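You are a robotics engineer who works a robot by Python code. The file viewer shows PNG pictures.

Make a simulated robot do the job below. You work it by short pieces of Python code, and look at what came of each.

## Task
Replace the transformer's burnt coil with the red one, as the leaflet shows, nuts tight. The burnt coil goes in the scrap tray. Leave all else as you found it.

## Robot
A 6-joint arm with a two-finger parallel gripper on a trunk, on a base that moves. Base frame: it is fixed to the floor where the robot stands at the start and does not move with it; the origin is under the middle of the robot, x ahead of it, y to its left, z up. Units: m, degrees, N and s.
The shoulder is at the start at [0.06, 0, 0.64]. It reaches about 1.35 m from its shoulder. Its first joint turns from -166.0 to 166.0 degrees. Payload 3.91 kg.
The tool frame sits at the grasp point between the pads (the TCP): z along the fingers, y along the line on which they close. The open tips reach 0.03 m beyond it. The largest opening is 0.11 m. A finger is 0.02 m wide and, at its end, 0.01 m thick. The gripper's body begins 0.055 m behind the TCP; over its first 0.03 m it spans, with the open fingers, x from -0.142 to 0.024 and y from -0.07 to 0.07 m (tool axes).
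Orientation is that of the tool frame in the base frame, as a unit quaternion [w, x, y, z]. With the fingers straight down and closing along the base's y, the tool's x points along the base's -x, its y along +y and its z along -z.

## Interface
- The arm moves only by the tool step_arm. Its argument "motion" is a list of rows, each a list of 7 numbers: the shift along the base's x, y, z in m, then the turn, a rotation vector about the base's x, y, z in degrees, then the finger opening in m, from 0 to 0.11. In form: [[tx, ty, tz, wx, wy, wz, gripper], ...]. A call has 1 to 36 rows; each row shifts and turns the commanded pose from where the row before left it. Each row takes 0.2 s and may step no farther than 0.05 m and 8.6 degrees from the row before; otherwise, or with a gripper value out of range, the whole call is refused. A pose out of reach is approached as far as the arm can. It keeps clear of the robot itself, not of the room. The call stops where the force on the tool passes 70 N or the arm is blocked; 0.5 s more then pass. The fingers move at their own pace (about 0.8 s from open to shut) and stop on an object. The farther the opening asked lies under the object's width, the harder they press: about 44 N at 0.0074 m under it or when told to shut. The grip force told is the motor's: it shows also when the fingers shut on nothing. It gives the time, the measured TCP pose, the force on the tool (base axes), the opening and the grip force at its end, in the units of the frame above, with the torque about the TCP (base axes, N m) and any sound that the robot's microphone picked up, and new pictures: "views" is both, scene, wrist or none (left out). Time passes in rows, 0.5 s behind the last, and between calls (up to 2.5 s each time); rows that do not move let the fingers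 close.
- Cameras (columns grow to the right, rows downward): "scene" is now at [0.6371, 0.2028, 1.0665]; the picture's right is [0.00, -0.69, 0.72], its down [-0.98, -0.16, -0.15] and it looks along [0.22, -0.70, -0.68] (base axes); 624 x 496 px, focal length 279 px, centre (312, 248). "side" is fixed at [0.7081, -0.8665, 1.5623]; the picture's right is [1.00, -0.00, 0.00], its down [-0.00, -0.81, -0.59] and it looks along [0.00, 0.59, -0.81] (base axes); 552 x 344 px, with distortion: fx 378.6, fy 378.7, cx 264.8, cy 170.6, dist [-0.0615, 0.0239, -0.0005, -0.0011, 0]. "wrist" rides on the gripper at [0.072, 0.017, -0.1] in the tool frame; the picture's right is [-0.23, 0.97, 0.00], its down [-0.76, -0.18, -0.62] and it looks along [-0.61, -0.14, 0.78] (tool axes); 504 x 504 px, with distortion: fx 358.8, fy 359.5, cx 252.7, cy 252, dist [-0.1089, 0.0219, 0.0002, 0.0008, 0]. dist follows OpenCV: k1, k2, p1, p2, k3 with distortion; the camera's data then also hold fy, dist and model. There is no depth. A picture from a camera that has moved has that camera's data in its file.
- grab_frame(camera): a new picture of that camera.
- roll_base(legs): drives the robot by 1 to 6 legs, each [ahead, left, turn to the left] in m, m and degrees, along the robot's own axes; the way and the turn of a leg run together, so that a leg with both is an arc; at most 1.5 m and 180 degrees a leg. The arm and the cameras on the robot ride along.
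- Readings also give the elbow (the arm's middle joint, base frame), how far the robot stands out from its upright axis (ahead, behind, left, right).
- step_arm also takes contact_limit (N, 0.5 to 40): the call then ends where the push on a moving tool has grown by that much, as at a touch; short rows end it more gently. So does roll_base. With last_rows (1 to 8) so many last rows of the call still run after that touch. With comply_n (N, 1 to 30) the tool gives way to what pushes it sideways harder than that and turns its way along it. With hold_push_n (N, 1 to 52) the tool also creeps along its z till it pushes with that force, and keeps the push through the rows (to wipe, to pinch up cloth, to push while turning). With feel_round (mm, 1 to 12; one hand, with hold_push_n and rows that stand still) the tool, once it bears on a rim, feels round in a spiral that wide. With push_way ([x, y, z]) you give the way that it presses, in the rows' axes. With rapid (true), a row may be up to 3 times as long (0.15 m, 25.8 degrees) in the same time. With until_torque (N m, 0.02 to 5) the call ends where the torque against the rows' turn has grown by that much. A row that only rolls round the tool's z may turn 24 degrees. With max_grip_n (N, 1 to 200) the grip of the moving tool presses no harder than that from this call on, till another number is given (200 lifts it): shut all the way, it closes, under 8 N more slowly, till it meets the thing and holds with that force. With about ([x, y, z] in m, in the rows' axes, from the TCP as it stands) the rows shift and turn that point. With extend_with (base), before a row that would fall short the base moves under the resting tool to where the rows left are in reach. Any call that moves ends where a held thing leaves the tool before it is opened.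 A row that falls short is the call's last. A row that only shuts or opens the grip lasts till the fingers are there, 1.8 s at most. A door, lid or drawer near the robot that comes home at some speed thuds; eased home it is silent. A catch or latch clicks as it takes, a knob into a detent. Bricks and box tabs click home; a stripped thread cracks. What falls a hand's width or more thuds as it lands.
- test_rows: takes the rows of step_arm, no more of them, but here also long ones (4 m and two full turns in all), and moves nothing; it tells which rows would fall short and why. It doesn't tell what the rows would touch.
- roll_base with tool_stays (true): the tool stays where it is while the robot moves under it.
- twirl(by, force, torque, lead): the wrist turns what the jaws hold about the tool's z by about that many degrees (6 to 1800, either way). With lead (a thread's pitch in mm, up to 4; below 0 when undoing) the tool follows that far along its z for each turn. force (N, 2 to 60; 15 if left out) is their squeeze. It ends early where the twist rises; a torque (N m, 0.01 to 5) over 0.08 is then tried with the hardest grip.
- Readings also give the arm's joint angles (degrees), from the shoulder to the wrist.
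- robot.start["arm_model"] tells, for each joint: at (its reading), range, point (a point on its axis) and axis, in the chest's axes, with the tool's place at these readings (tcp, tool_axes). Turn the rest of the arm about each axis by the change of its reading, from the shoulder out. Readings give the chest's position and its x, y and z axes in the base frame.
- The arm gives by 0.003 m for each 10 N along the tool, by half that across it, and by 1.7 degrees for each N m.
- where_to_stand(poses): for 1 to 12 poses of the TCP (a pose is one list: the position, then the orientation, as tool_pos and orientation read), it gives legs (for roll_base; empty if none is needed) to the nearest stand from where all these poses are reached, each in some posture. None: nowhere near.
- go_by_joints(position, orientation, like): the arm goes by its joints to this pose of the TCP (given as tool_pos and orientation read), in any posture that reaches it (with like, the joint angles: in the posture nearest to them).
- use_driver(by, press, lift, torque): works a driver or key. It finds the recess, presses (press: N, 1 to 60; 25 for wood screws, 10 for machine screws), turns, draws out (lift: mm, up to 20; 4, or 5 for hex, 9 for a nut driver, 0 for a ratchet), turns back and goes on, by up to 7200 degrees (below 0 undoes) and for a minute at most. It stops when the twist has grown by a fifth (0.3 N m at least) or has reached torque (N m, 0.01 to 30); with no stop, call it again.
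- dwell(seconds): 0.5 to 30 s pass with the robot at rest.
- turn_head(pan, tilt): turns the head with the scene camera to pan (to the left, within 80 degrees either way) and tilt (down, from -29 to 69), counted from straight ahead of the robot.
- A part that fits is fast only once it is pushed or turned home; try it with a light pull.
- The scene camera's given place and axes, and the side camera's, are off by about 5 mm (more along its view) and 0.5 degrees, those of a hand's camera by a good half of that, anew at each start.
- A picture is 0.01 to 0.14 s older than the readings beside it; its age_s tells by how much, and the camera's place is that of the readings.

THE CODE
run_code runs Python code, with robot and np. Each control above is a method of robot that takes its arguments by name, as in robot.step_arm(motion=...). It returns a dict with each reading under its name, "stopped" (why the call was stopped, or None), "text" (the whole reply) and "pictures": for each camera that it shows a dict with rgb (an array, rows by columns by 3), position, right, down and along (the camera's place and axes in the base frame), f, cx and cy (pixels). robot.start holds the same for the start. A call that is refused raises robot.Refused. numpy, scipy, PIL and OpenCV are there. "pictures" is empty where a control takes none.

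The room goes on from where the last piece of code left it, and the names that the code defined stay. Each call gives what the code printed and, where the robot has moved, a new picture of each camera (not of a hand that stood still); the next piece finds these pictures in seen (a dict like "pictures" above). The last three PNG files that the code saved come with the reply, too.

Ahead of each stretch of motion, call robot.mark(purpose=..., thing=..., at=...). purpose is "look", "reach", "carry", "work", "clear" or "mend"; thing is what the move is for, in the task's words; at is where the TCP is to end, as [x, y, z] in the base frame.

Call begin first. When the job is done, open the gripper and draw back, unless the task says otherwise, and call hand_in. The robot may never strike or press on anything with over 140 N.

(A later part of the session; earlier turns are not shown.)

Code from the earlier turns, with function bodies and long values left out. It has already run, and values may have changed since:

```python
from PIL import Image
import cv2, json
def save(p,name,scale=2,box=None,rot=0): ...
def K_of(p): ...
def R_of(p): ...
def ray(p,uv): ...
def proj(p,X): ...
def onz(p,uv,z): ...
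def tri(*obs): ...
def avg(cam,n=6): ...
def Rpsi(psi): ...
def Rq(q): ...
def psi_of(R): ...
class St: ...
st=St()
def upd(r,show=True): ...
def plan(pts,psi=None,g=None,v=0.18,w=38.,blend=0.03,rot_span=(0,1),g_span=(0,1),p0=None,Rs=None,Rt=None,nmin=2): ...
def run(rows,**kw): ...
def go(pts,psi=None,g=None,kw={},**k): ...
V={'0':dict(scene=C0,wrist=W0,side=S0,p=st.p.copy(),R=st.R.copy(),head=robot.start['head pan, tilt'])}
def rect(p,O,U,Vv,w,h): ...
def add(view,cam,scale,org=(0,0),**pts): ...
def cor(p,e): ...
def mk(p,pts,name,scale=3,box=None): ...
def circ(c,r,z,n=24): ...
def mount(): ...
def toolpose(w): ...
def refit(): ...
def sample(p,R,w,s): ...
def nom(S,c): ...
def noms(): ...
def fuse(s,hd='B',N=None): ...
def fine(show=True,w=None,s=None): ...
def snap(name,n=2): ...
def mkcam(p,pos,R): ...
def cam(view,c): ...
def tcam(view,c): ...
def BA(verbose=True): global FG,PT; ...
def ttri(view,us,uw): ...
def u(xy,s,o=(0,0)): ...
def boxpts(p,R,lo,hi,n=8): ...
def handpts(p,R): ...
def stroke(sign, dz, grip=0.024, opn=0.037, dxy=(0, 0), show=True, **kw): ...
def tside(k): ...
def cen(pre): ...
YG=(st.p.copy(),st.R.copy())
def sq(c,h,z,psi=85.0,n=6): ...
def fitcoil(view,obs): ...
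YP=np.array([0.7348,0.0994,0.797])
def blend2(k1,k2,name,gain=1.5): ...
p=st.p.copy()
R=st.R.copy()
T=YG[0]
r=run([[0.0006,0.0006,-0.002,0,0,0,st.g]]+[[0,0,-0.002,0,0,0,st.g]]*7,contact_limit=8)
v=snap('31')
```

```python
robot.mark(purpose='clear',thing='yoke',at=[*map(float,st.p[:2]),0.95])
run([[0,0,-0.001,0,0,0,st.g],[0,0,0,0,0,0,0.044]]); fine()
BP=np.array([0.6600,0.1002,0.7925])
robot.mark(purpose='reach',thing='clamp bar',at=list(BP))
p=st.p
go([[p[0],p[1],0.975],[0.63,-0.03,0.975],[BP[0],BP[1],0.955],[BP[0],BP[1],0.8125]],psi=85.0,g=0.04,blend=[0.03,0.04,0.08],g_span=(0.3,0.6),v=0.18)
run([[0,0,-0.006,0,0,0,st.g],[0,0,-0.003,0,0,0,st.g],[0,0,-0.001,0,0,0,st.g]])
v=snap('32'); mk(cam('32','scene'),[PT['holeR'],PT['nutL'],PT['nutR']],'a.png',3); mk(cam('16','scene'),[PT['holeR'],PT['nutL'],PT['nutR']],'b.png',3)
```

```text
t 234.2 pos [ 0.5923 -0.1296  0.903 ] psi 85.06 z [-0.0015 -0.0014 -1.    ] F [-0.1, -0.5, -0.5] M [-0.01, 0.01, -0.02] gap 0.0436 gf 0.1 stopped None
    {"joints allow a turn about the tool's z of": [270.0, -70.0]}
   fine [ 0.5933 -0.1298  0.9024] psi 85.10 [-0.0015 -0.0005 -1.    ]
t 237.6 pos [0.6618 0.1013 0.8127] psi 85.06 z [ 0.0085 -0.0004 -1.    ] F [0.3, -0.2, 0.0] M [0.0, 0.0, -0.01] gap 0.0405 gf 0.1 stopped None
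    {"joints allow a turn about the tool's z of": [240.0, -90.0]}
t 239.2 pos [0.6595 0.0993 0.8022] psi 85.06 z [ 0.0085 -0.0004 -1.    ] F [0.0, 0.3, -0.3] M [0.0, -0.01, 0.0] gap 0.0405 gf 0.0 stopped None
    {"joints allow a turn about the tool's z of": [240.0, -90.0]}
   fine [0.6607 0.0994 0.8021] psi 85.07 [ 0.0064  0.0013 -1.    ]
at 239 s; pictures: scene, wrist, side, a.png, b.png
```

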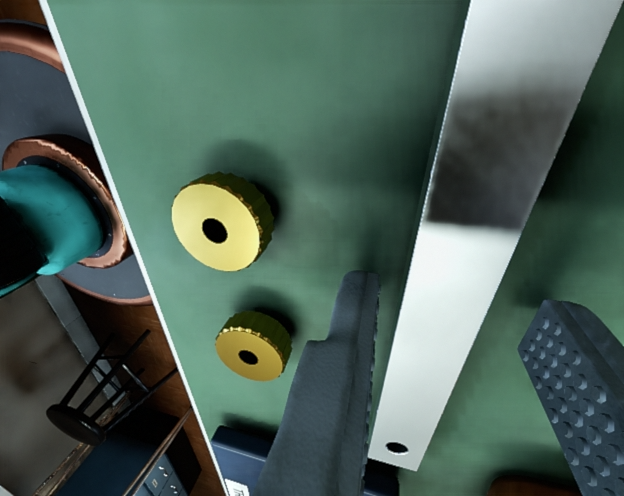

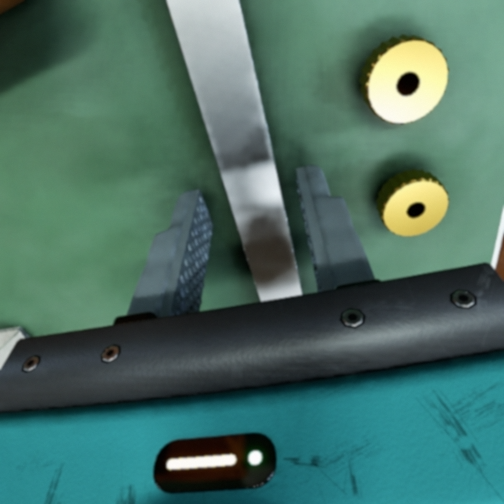

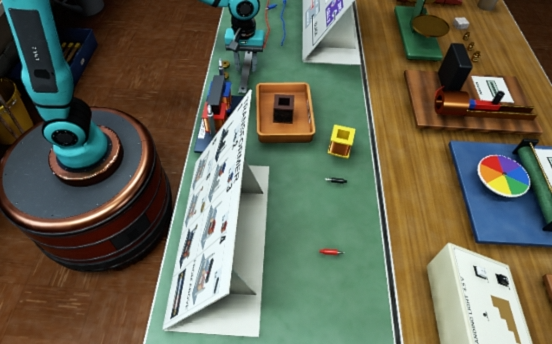

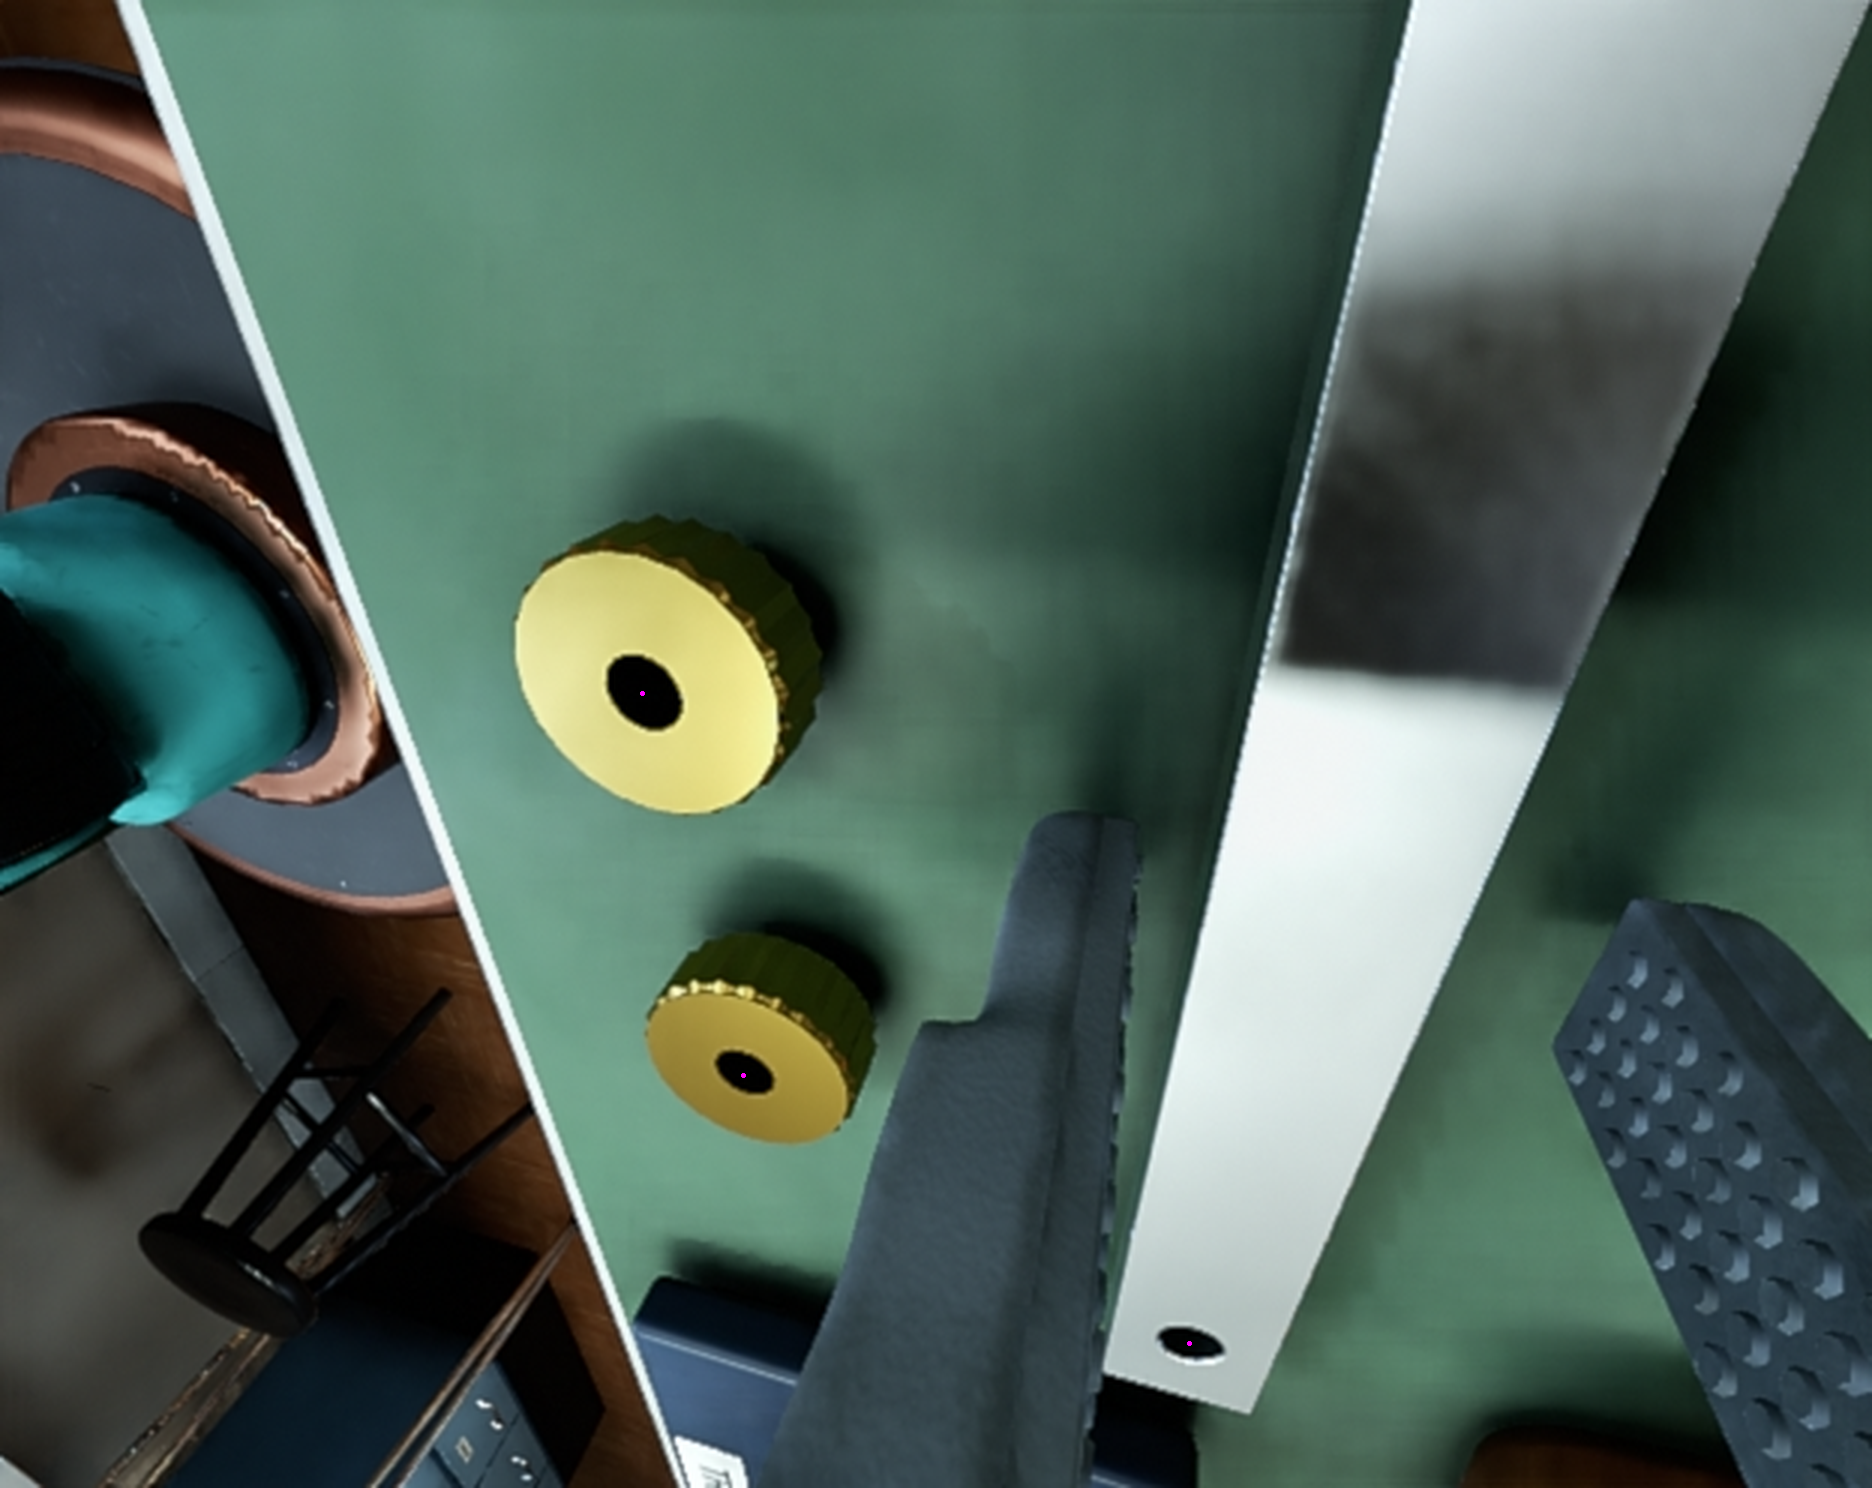

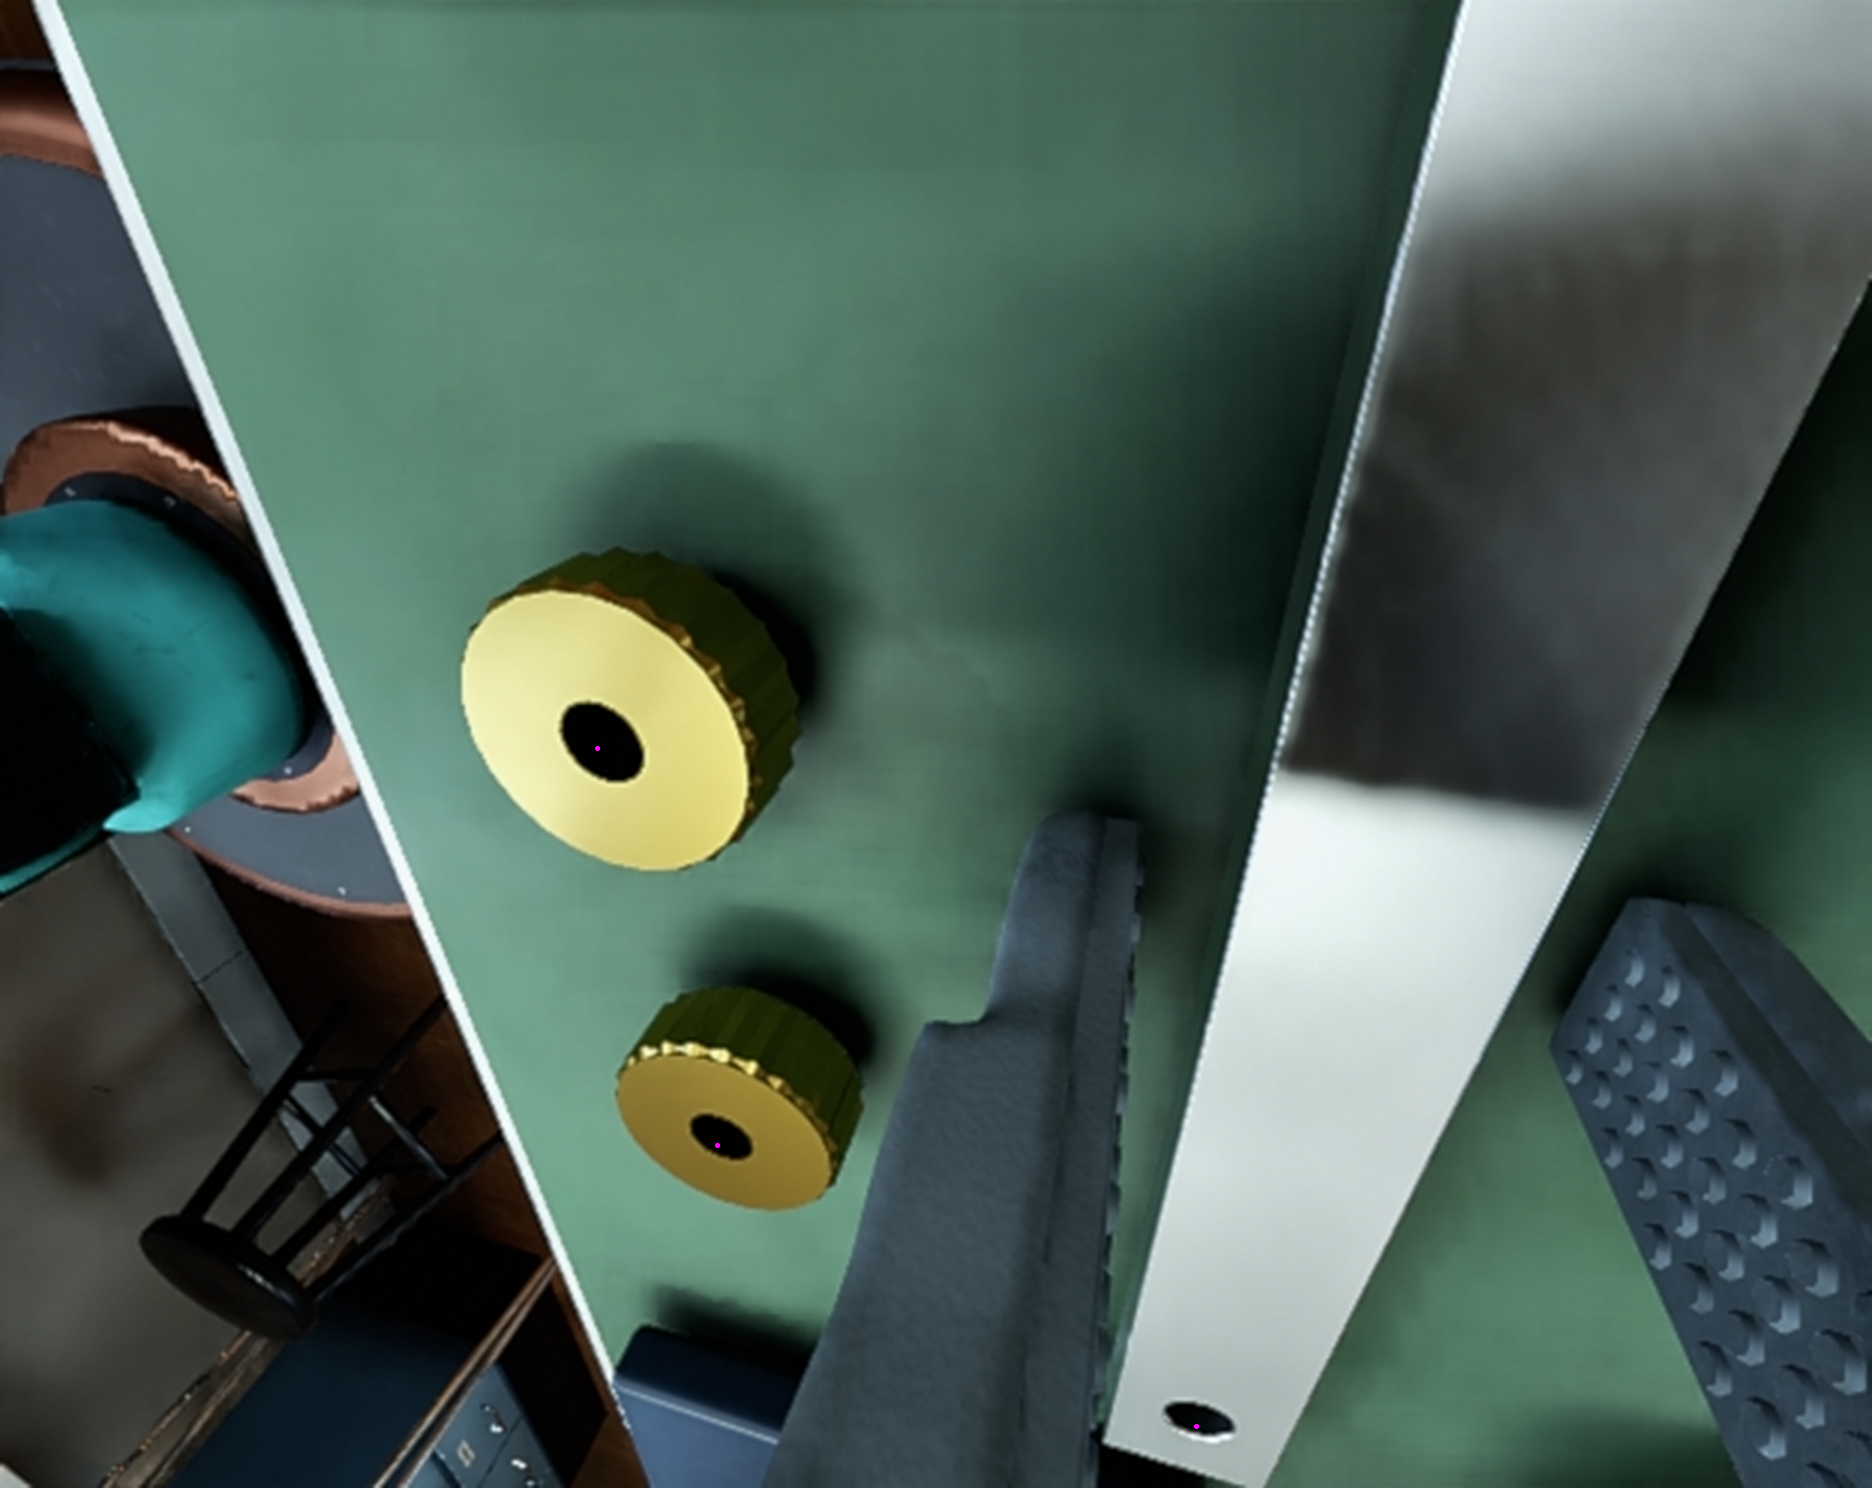

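```python
add('32','scene',3,holeR=(1191,1345),nutL=(644,692),nutR=(745,1072)); add('32','wrist',1,nutR=(408,84),nutL=(416.5,210))
add('16','scene',3,holeR=(1199,1421),nutL=(602,741),nutR=(721,1137))
run([[0,0,-0.005,0,0.25,0,0.04],[0,0,-0.0035,0,0,0,0.04],[0,0,-0.0012,0,0,0,0.04]]); v=snap('33')
run([[0,0,0,0,0,0,0.012]]); v=snap('34')
mk(V['33']['scene'],[],'a.png',3); mk(V['34']['scene'],[],'b.png',3); blend2('34','15','c.png')
def darkblob(p,uv,r=16,thr=45):
    im=p['rgb'].max(-1); x0,y0=int(uv[0])-r,int(uv[1])-r; x0=max(x0,0); y0=max(y0,0)
    w=im[y0:y0+2*r+1,x0:x0+2*r+1]
    n,lab=cv2.connectedComponents((w<thr).astype(np.uint8)); l=lab[int(uv[1])-y0,int(uv[0])-x0]
    yy,xx=np.nonzero(lab==l); return np.array([xx.mean()+x0+0.5,yy.mean()+y0+0.5]),len(xx)*(l>0)
for k in ('15','16','32','33','34'):
    print(k,[(c[0],n,*darkblob(V[k][c],proj(cam(k,c),PT[n])[0],20,85)) for c in ('scene','wrist') for n in ('nutL','nutR')])
```

```text
t 240.4 pos [0.6604 0.1006 0.7929] psi 85.06 z [ 0.0085 -0.0004 -1.    ] F [0.2, 0.4, -0.5] M [0.0, 0.0, 0.02] gap 0.0405 gf 0.1 stopped None
    {"joints allow a turn about the tool's z of": [240.0, -90.0]}
   fine [0.6601 0.0999 0.7923] psi 85.06 [ 0.0058  0.0009 -1.    ]
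t 241.0 pos [0.6601 0.1006 0.7928] psi 84.65 z [ 0.0043  0.0012 -1.    ] F [0.2, -0.1, 0.5] M [0.01, -0.04, 0.08] gap 0.0232 gf 43.9 stopped None
    {'mean force': [-0.2, -0.27, 0.21], "joints allow a turn about the tool's z of": [240.0, -90.0]}
   fine [0.6601 0.1006 0.7923] psi 84.62 [ 0.0047  0.0018 -1.    ]
15 [('s', 'nutL', array([200.3762, 249.1228]), np.int64(501)), ('s', 'nutR', array([240.1712, 379.9155]), np.int64(219)), ('w', 'nutL', array([421.5561, 219.3827]), np.int64(196)), ('w', 'nutR', array([414.8701,  87.4706]), np.int64(408))]
16 [('s', 'nutL', array([200.7213, 247.332 ]), np.int64(506)), ('s', 'nutR', array([240.3834, 379.065 ]), np.int64(223)), ('w', 'nutL', array([420.9869, 220.699 ]), np.int64(191)), ('w', 'nutR', array([414.2895,  89.3697]), np.int64(399))]
32 [('s', 'nutL', array([214.7973, 230.8874]), np.int64(444)), ('s', 'nutR', array([248.2868, 357.5812]), np.int64(197)), ('w', 'nutL', array([416.022 , 210.1209]), np.int64(182)), ('w', 'nutR', array([408.0014,  84.0574]), np.int64(357))]
33 [('s', 'nutL', array([197.4761, 249.4681]), np.int64(502)), ('s', 'nutR', array([238.0136, 380.6864]), np.int64(220)), ('w', 'nutL', array([423.0464, 220.8763]), np.int64(194)), ('w', 'nutR', array([416.7258,  88.6241]), np.int64(403))]
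34 [('s', 'nutL', array([198.0828, 250.9611]), np.int64(501)), ('s', 'nutR', array([239.595 , 381.8303]), np.int64(221)), ('w', 'nutL', array([422.8763, 220.0309]), np.int64(194)), ('w', 'nutR', array([415.0542,  87.6281]), np.int64(406))]
at 241 s; pictures: scene, wrist, side, a.png, b.png, c.png
```

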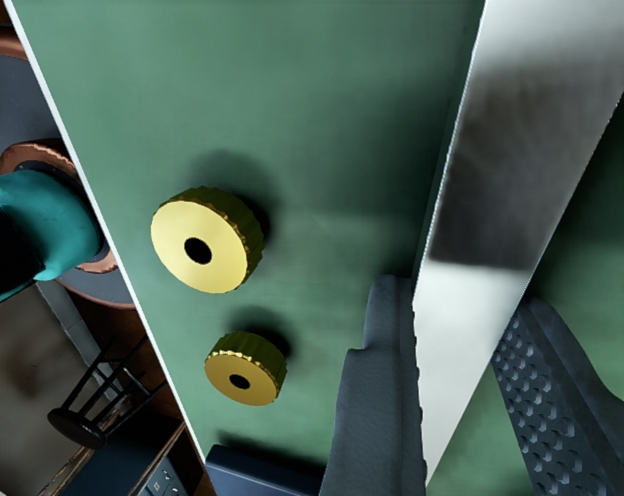

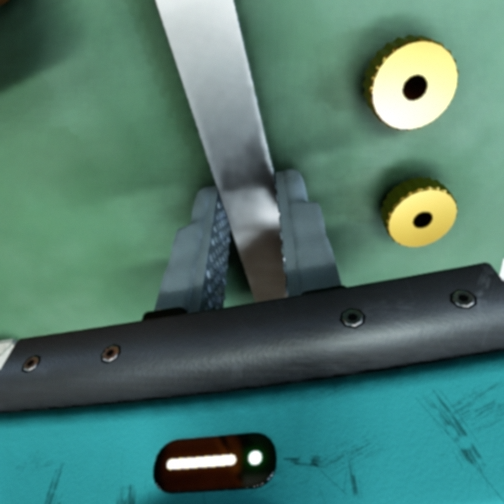

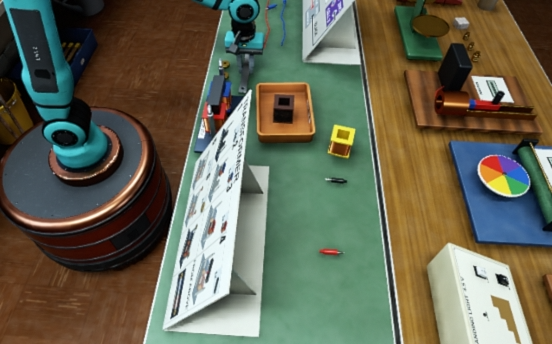

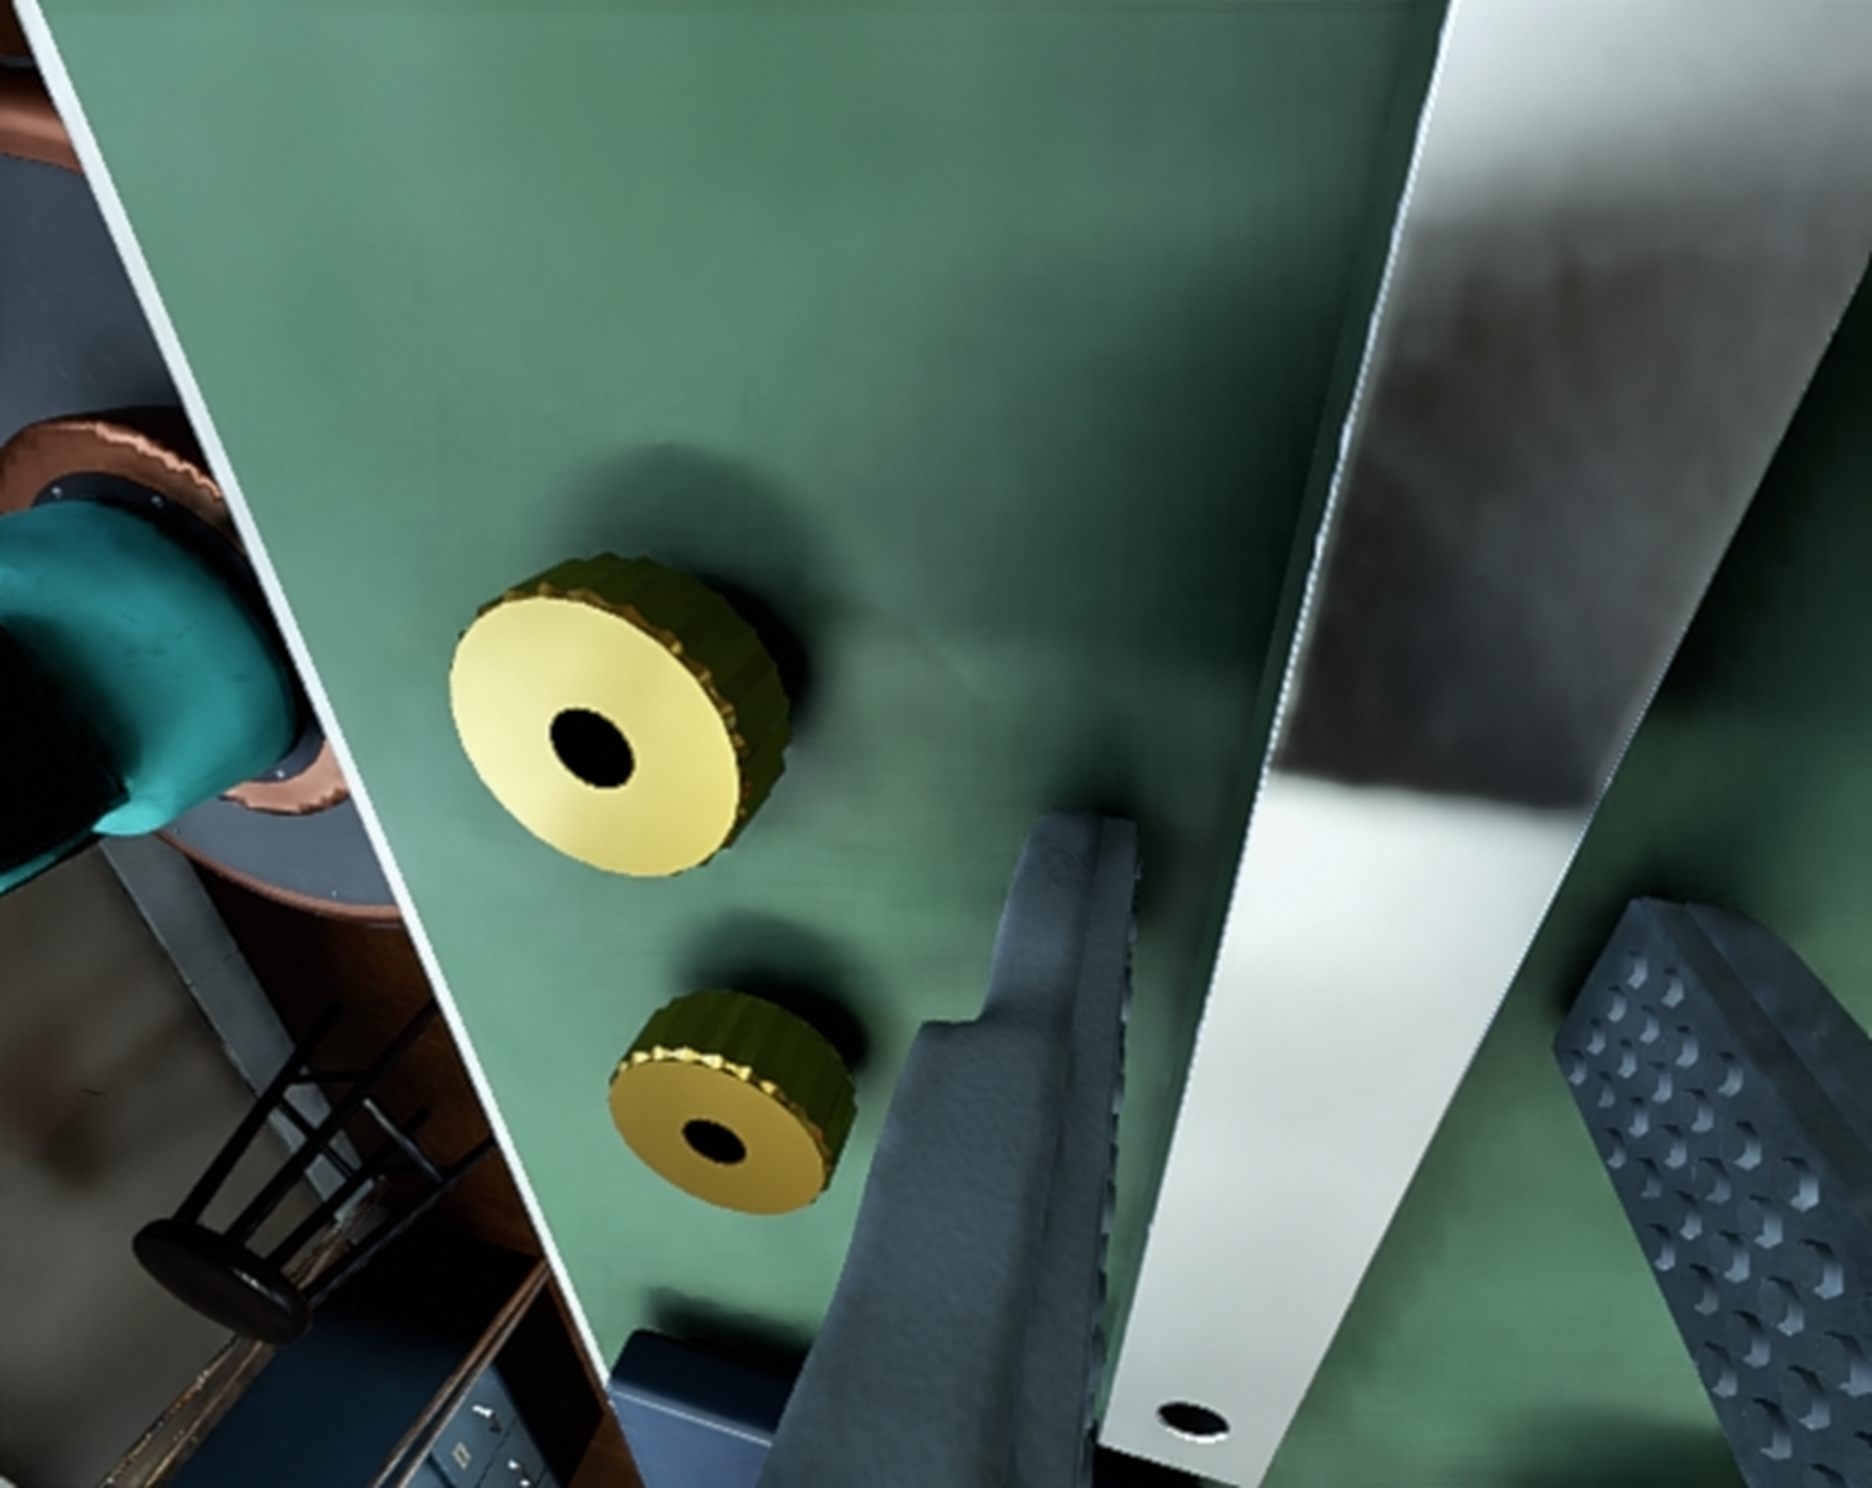

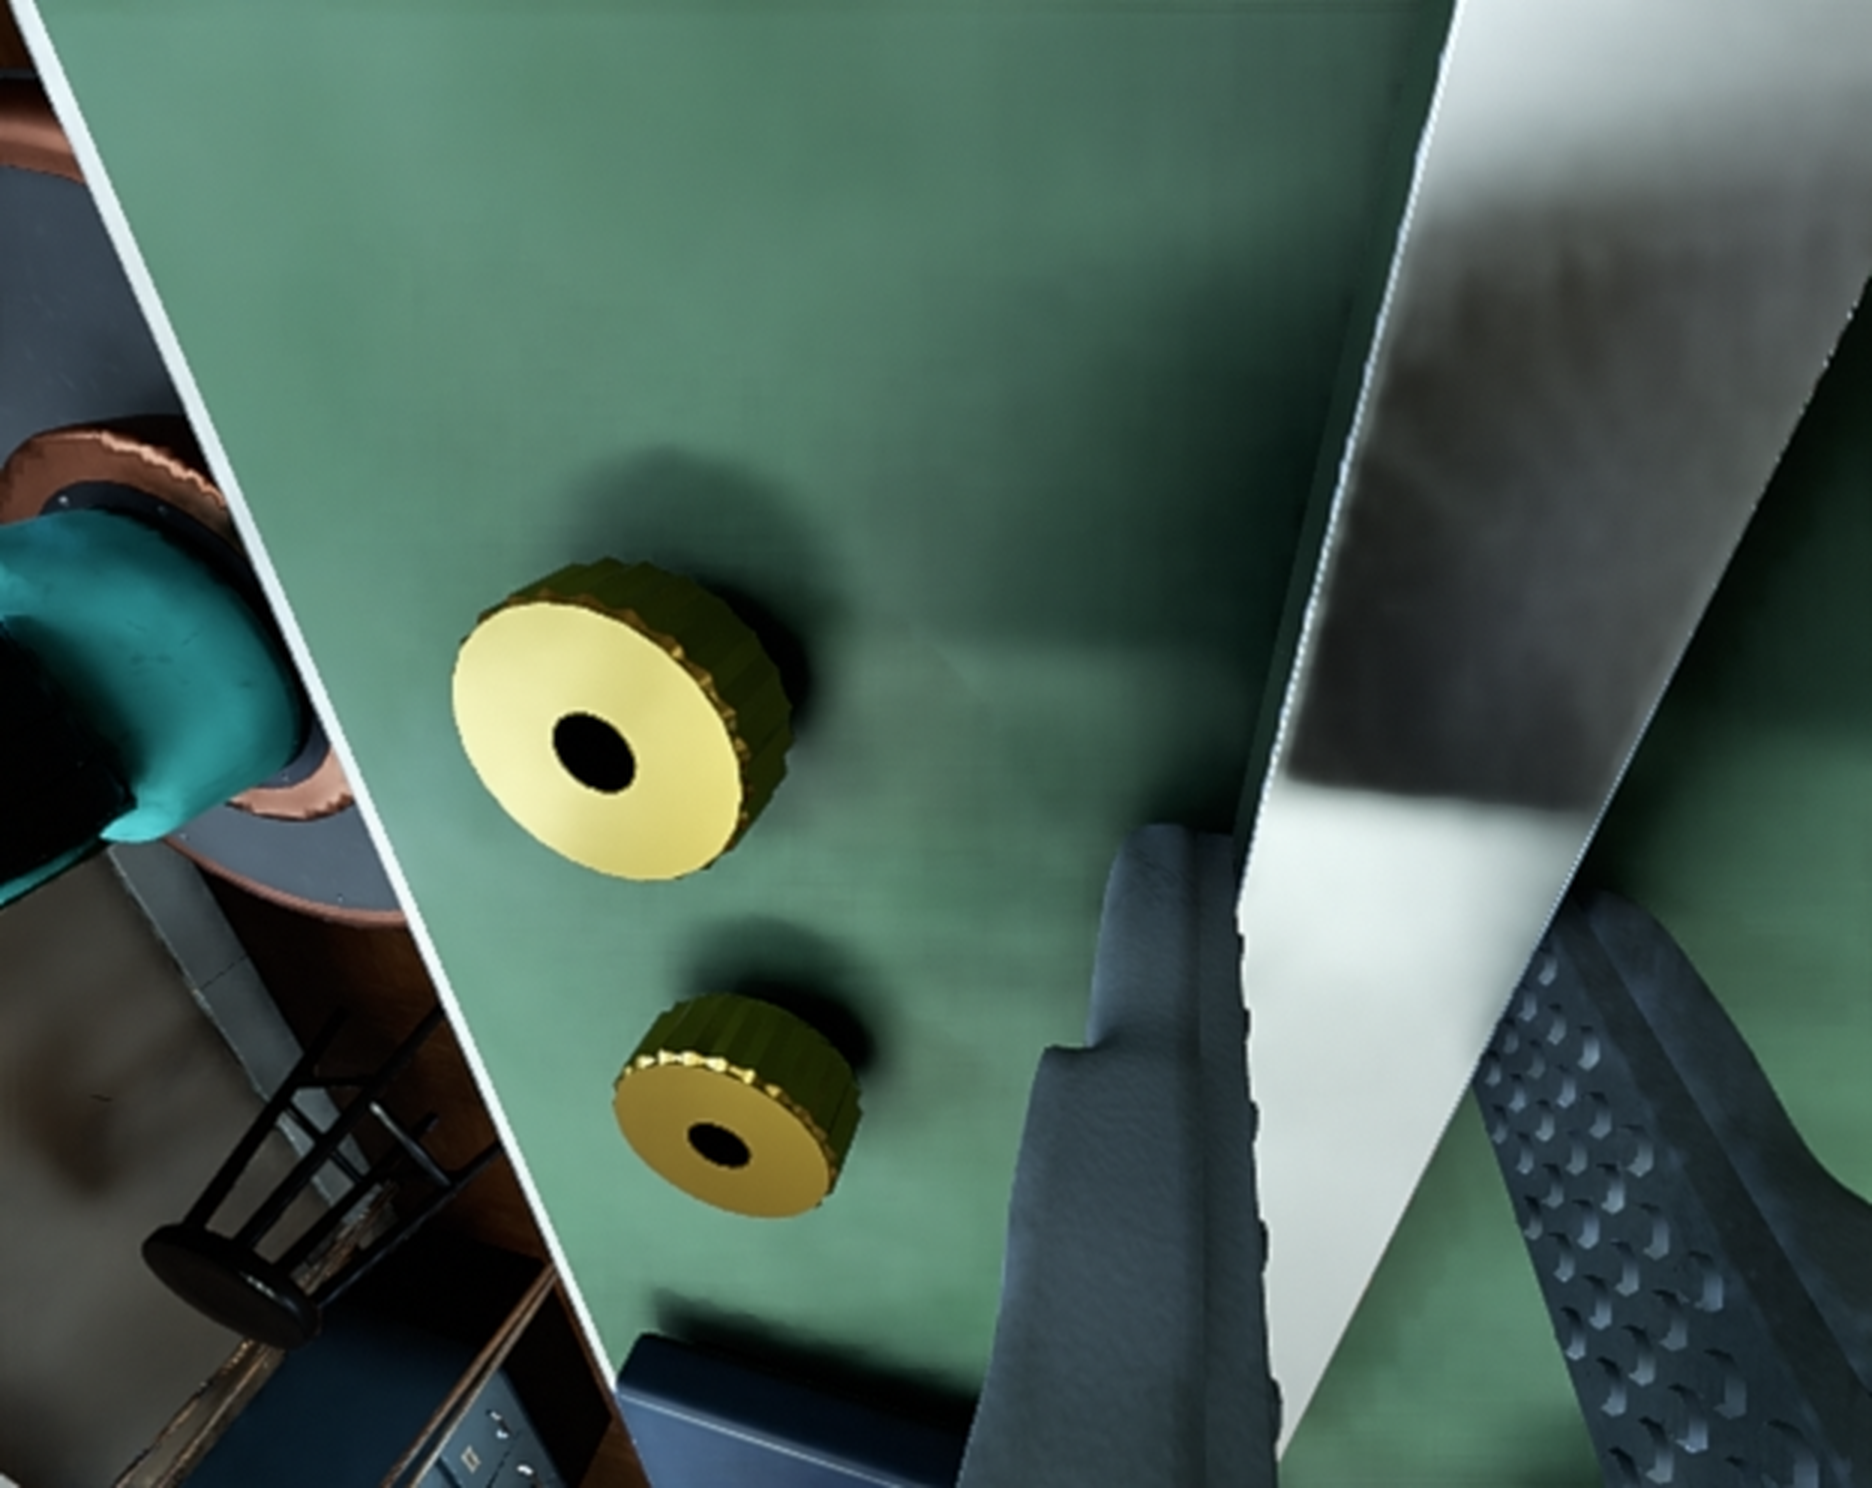

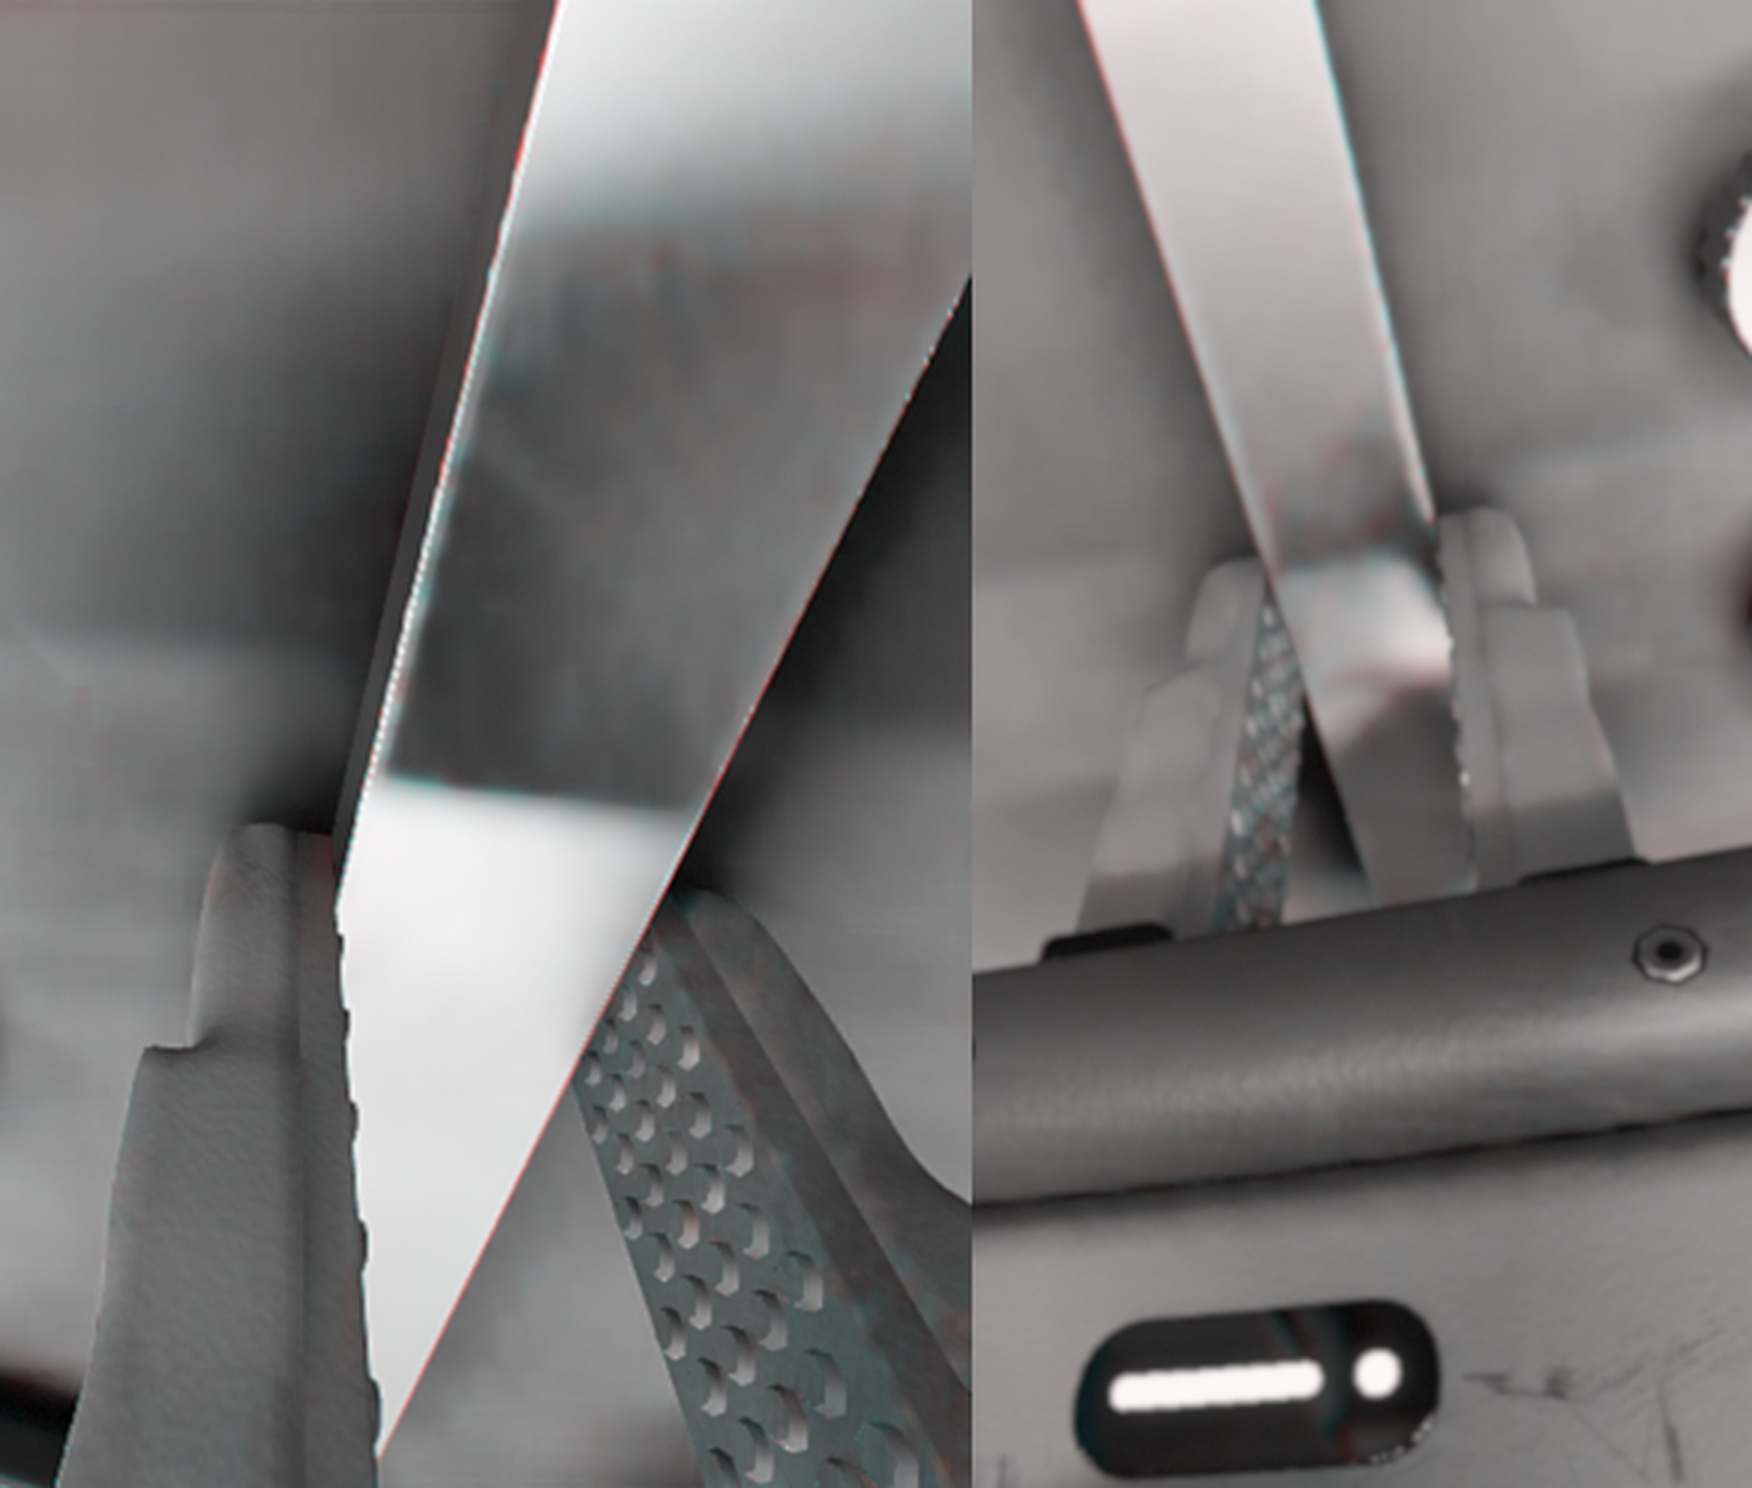

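```python
T=np.array([0.5928,-0.1301])
robot.mark(purpose='carry',thing='clamp bar',at=[*T,0.928])
p=np.array([0.6601,0.1002,0.7923]); st.p=p
r=go([[p[0],p[1],0.985],[T[0],T[1],0.985],[T[0],T[1],0.964]],psi=84.9,blend=[0.08,0.02],v=0.15)
if not r['stopped']: run([[0,0,-0.003,0,0,0,st.g],[0,0,-0.002,0,0,0,st.g],[0,0,-0.001,0,0,0,st.g]])
v=snap('35'); blend2('35','14','c.png'); print(V['14']['p'],V['13']['p'])
mk(cam('35','scene'),[PT[k] for k in ('LabNL','LabFL','LabNR','LabFR','BTNL','BTNR')],'a.png',3); mk(cam('35','wrist'),[PT[k] for k in ('LabNL','LabFL','LabNR','LabFR','PNL')],'b.png',3)
```

```text
t 245.4 pos [ 0.593  -0.131   0.9629] psi 85.06 z [-0.0043 -0.0012 -1.    ] F [0.8, -0.7, -1.4] M [0.02, 0.0, 0.02] gap 0.0232 gf 44.0 stopped None
    {"joints allow a turn about the tool's z of": [270.0, -70.0]}
t 246.4 pos [ 0.5923 -0.1299  0.9578] psi 85.06 z [-0.0043 -0.0012 -1.    ] F [0.1, 0.0, -1.4] M [0.02, -0.01, -0.03] gap 0.0232 gf 44.4 stopped None
    {"joints allow a turn about the tool's z of": [270.0, -70.0]}
   fine [ 0.5921 -0.1305  0.9578] psi 85.09 [-0.0046 -0.0011 -1.    ]
[ 0.5914 -0.1308  0.9582] [ 0.5926 -0.1311  0.9282]
at 246 s; pictures: scene, wrist, side, c.png, a.png, b.png
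```

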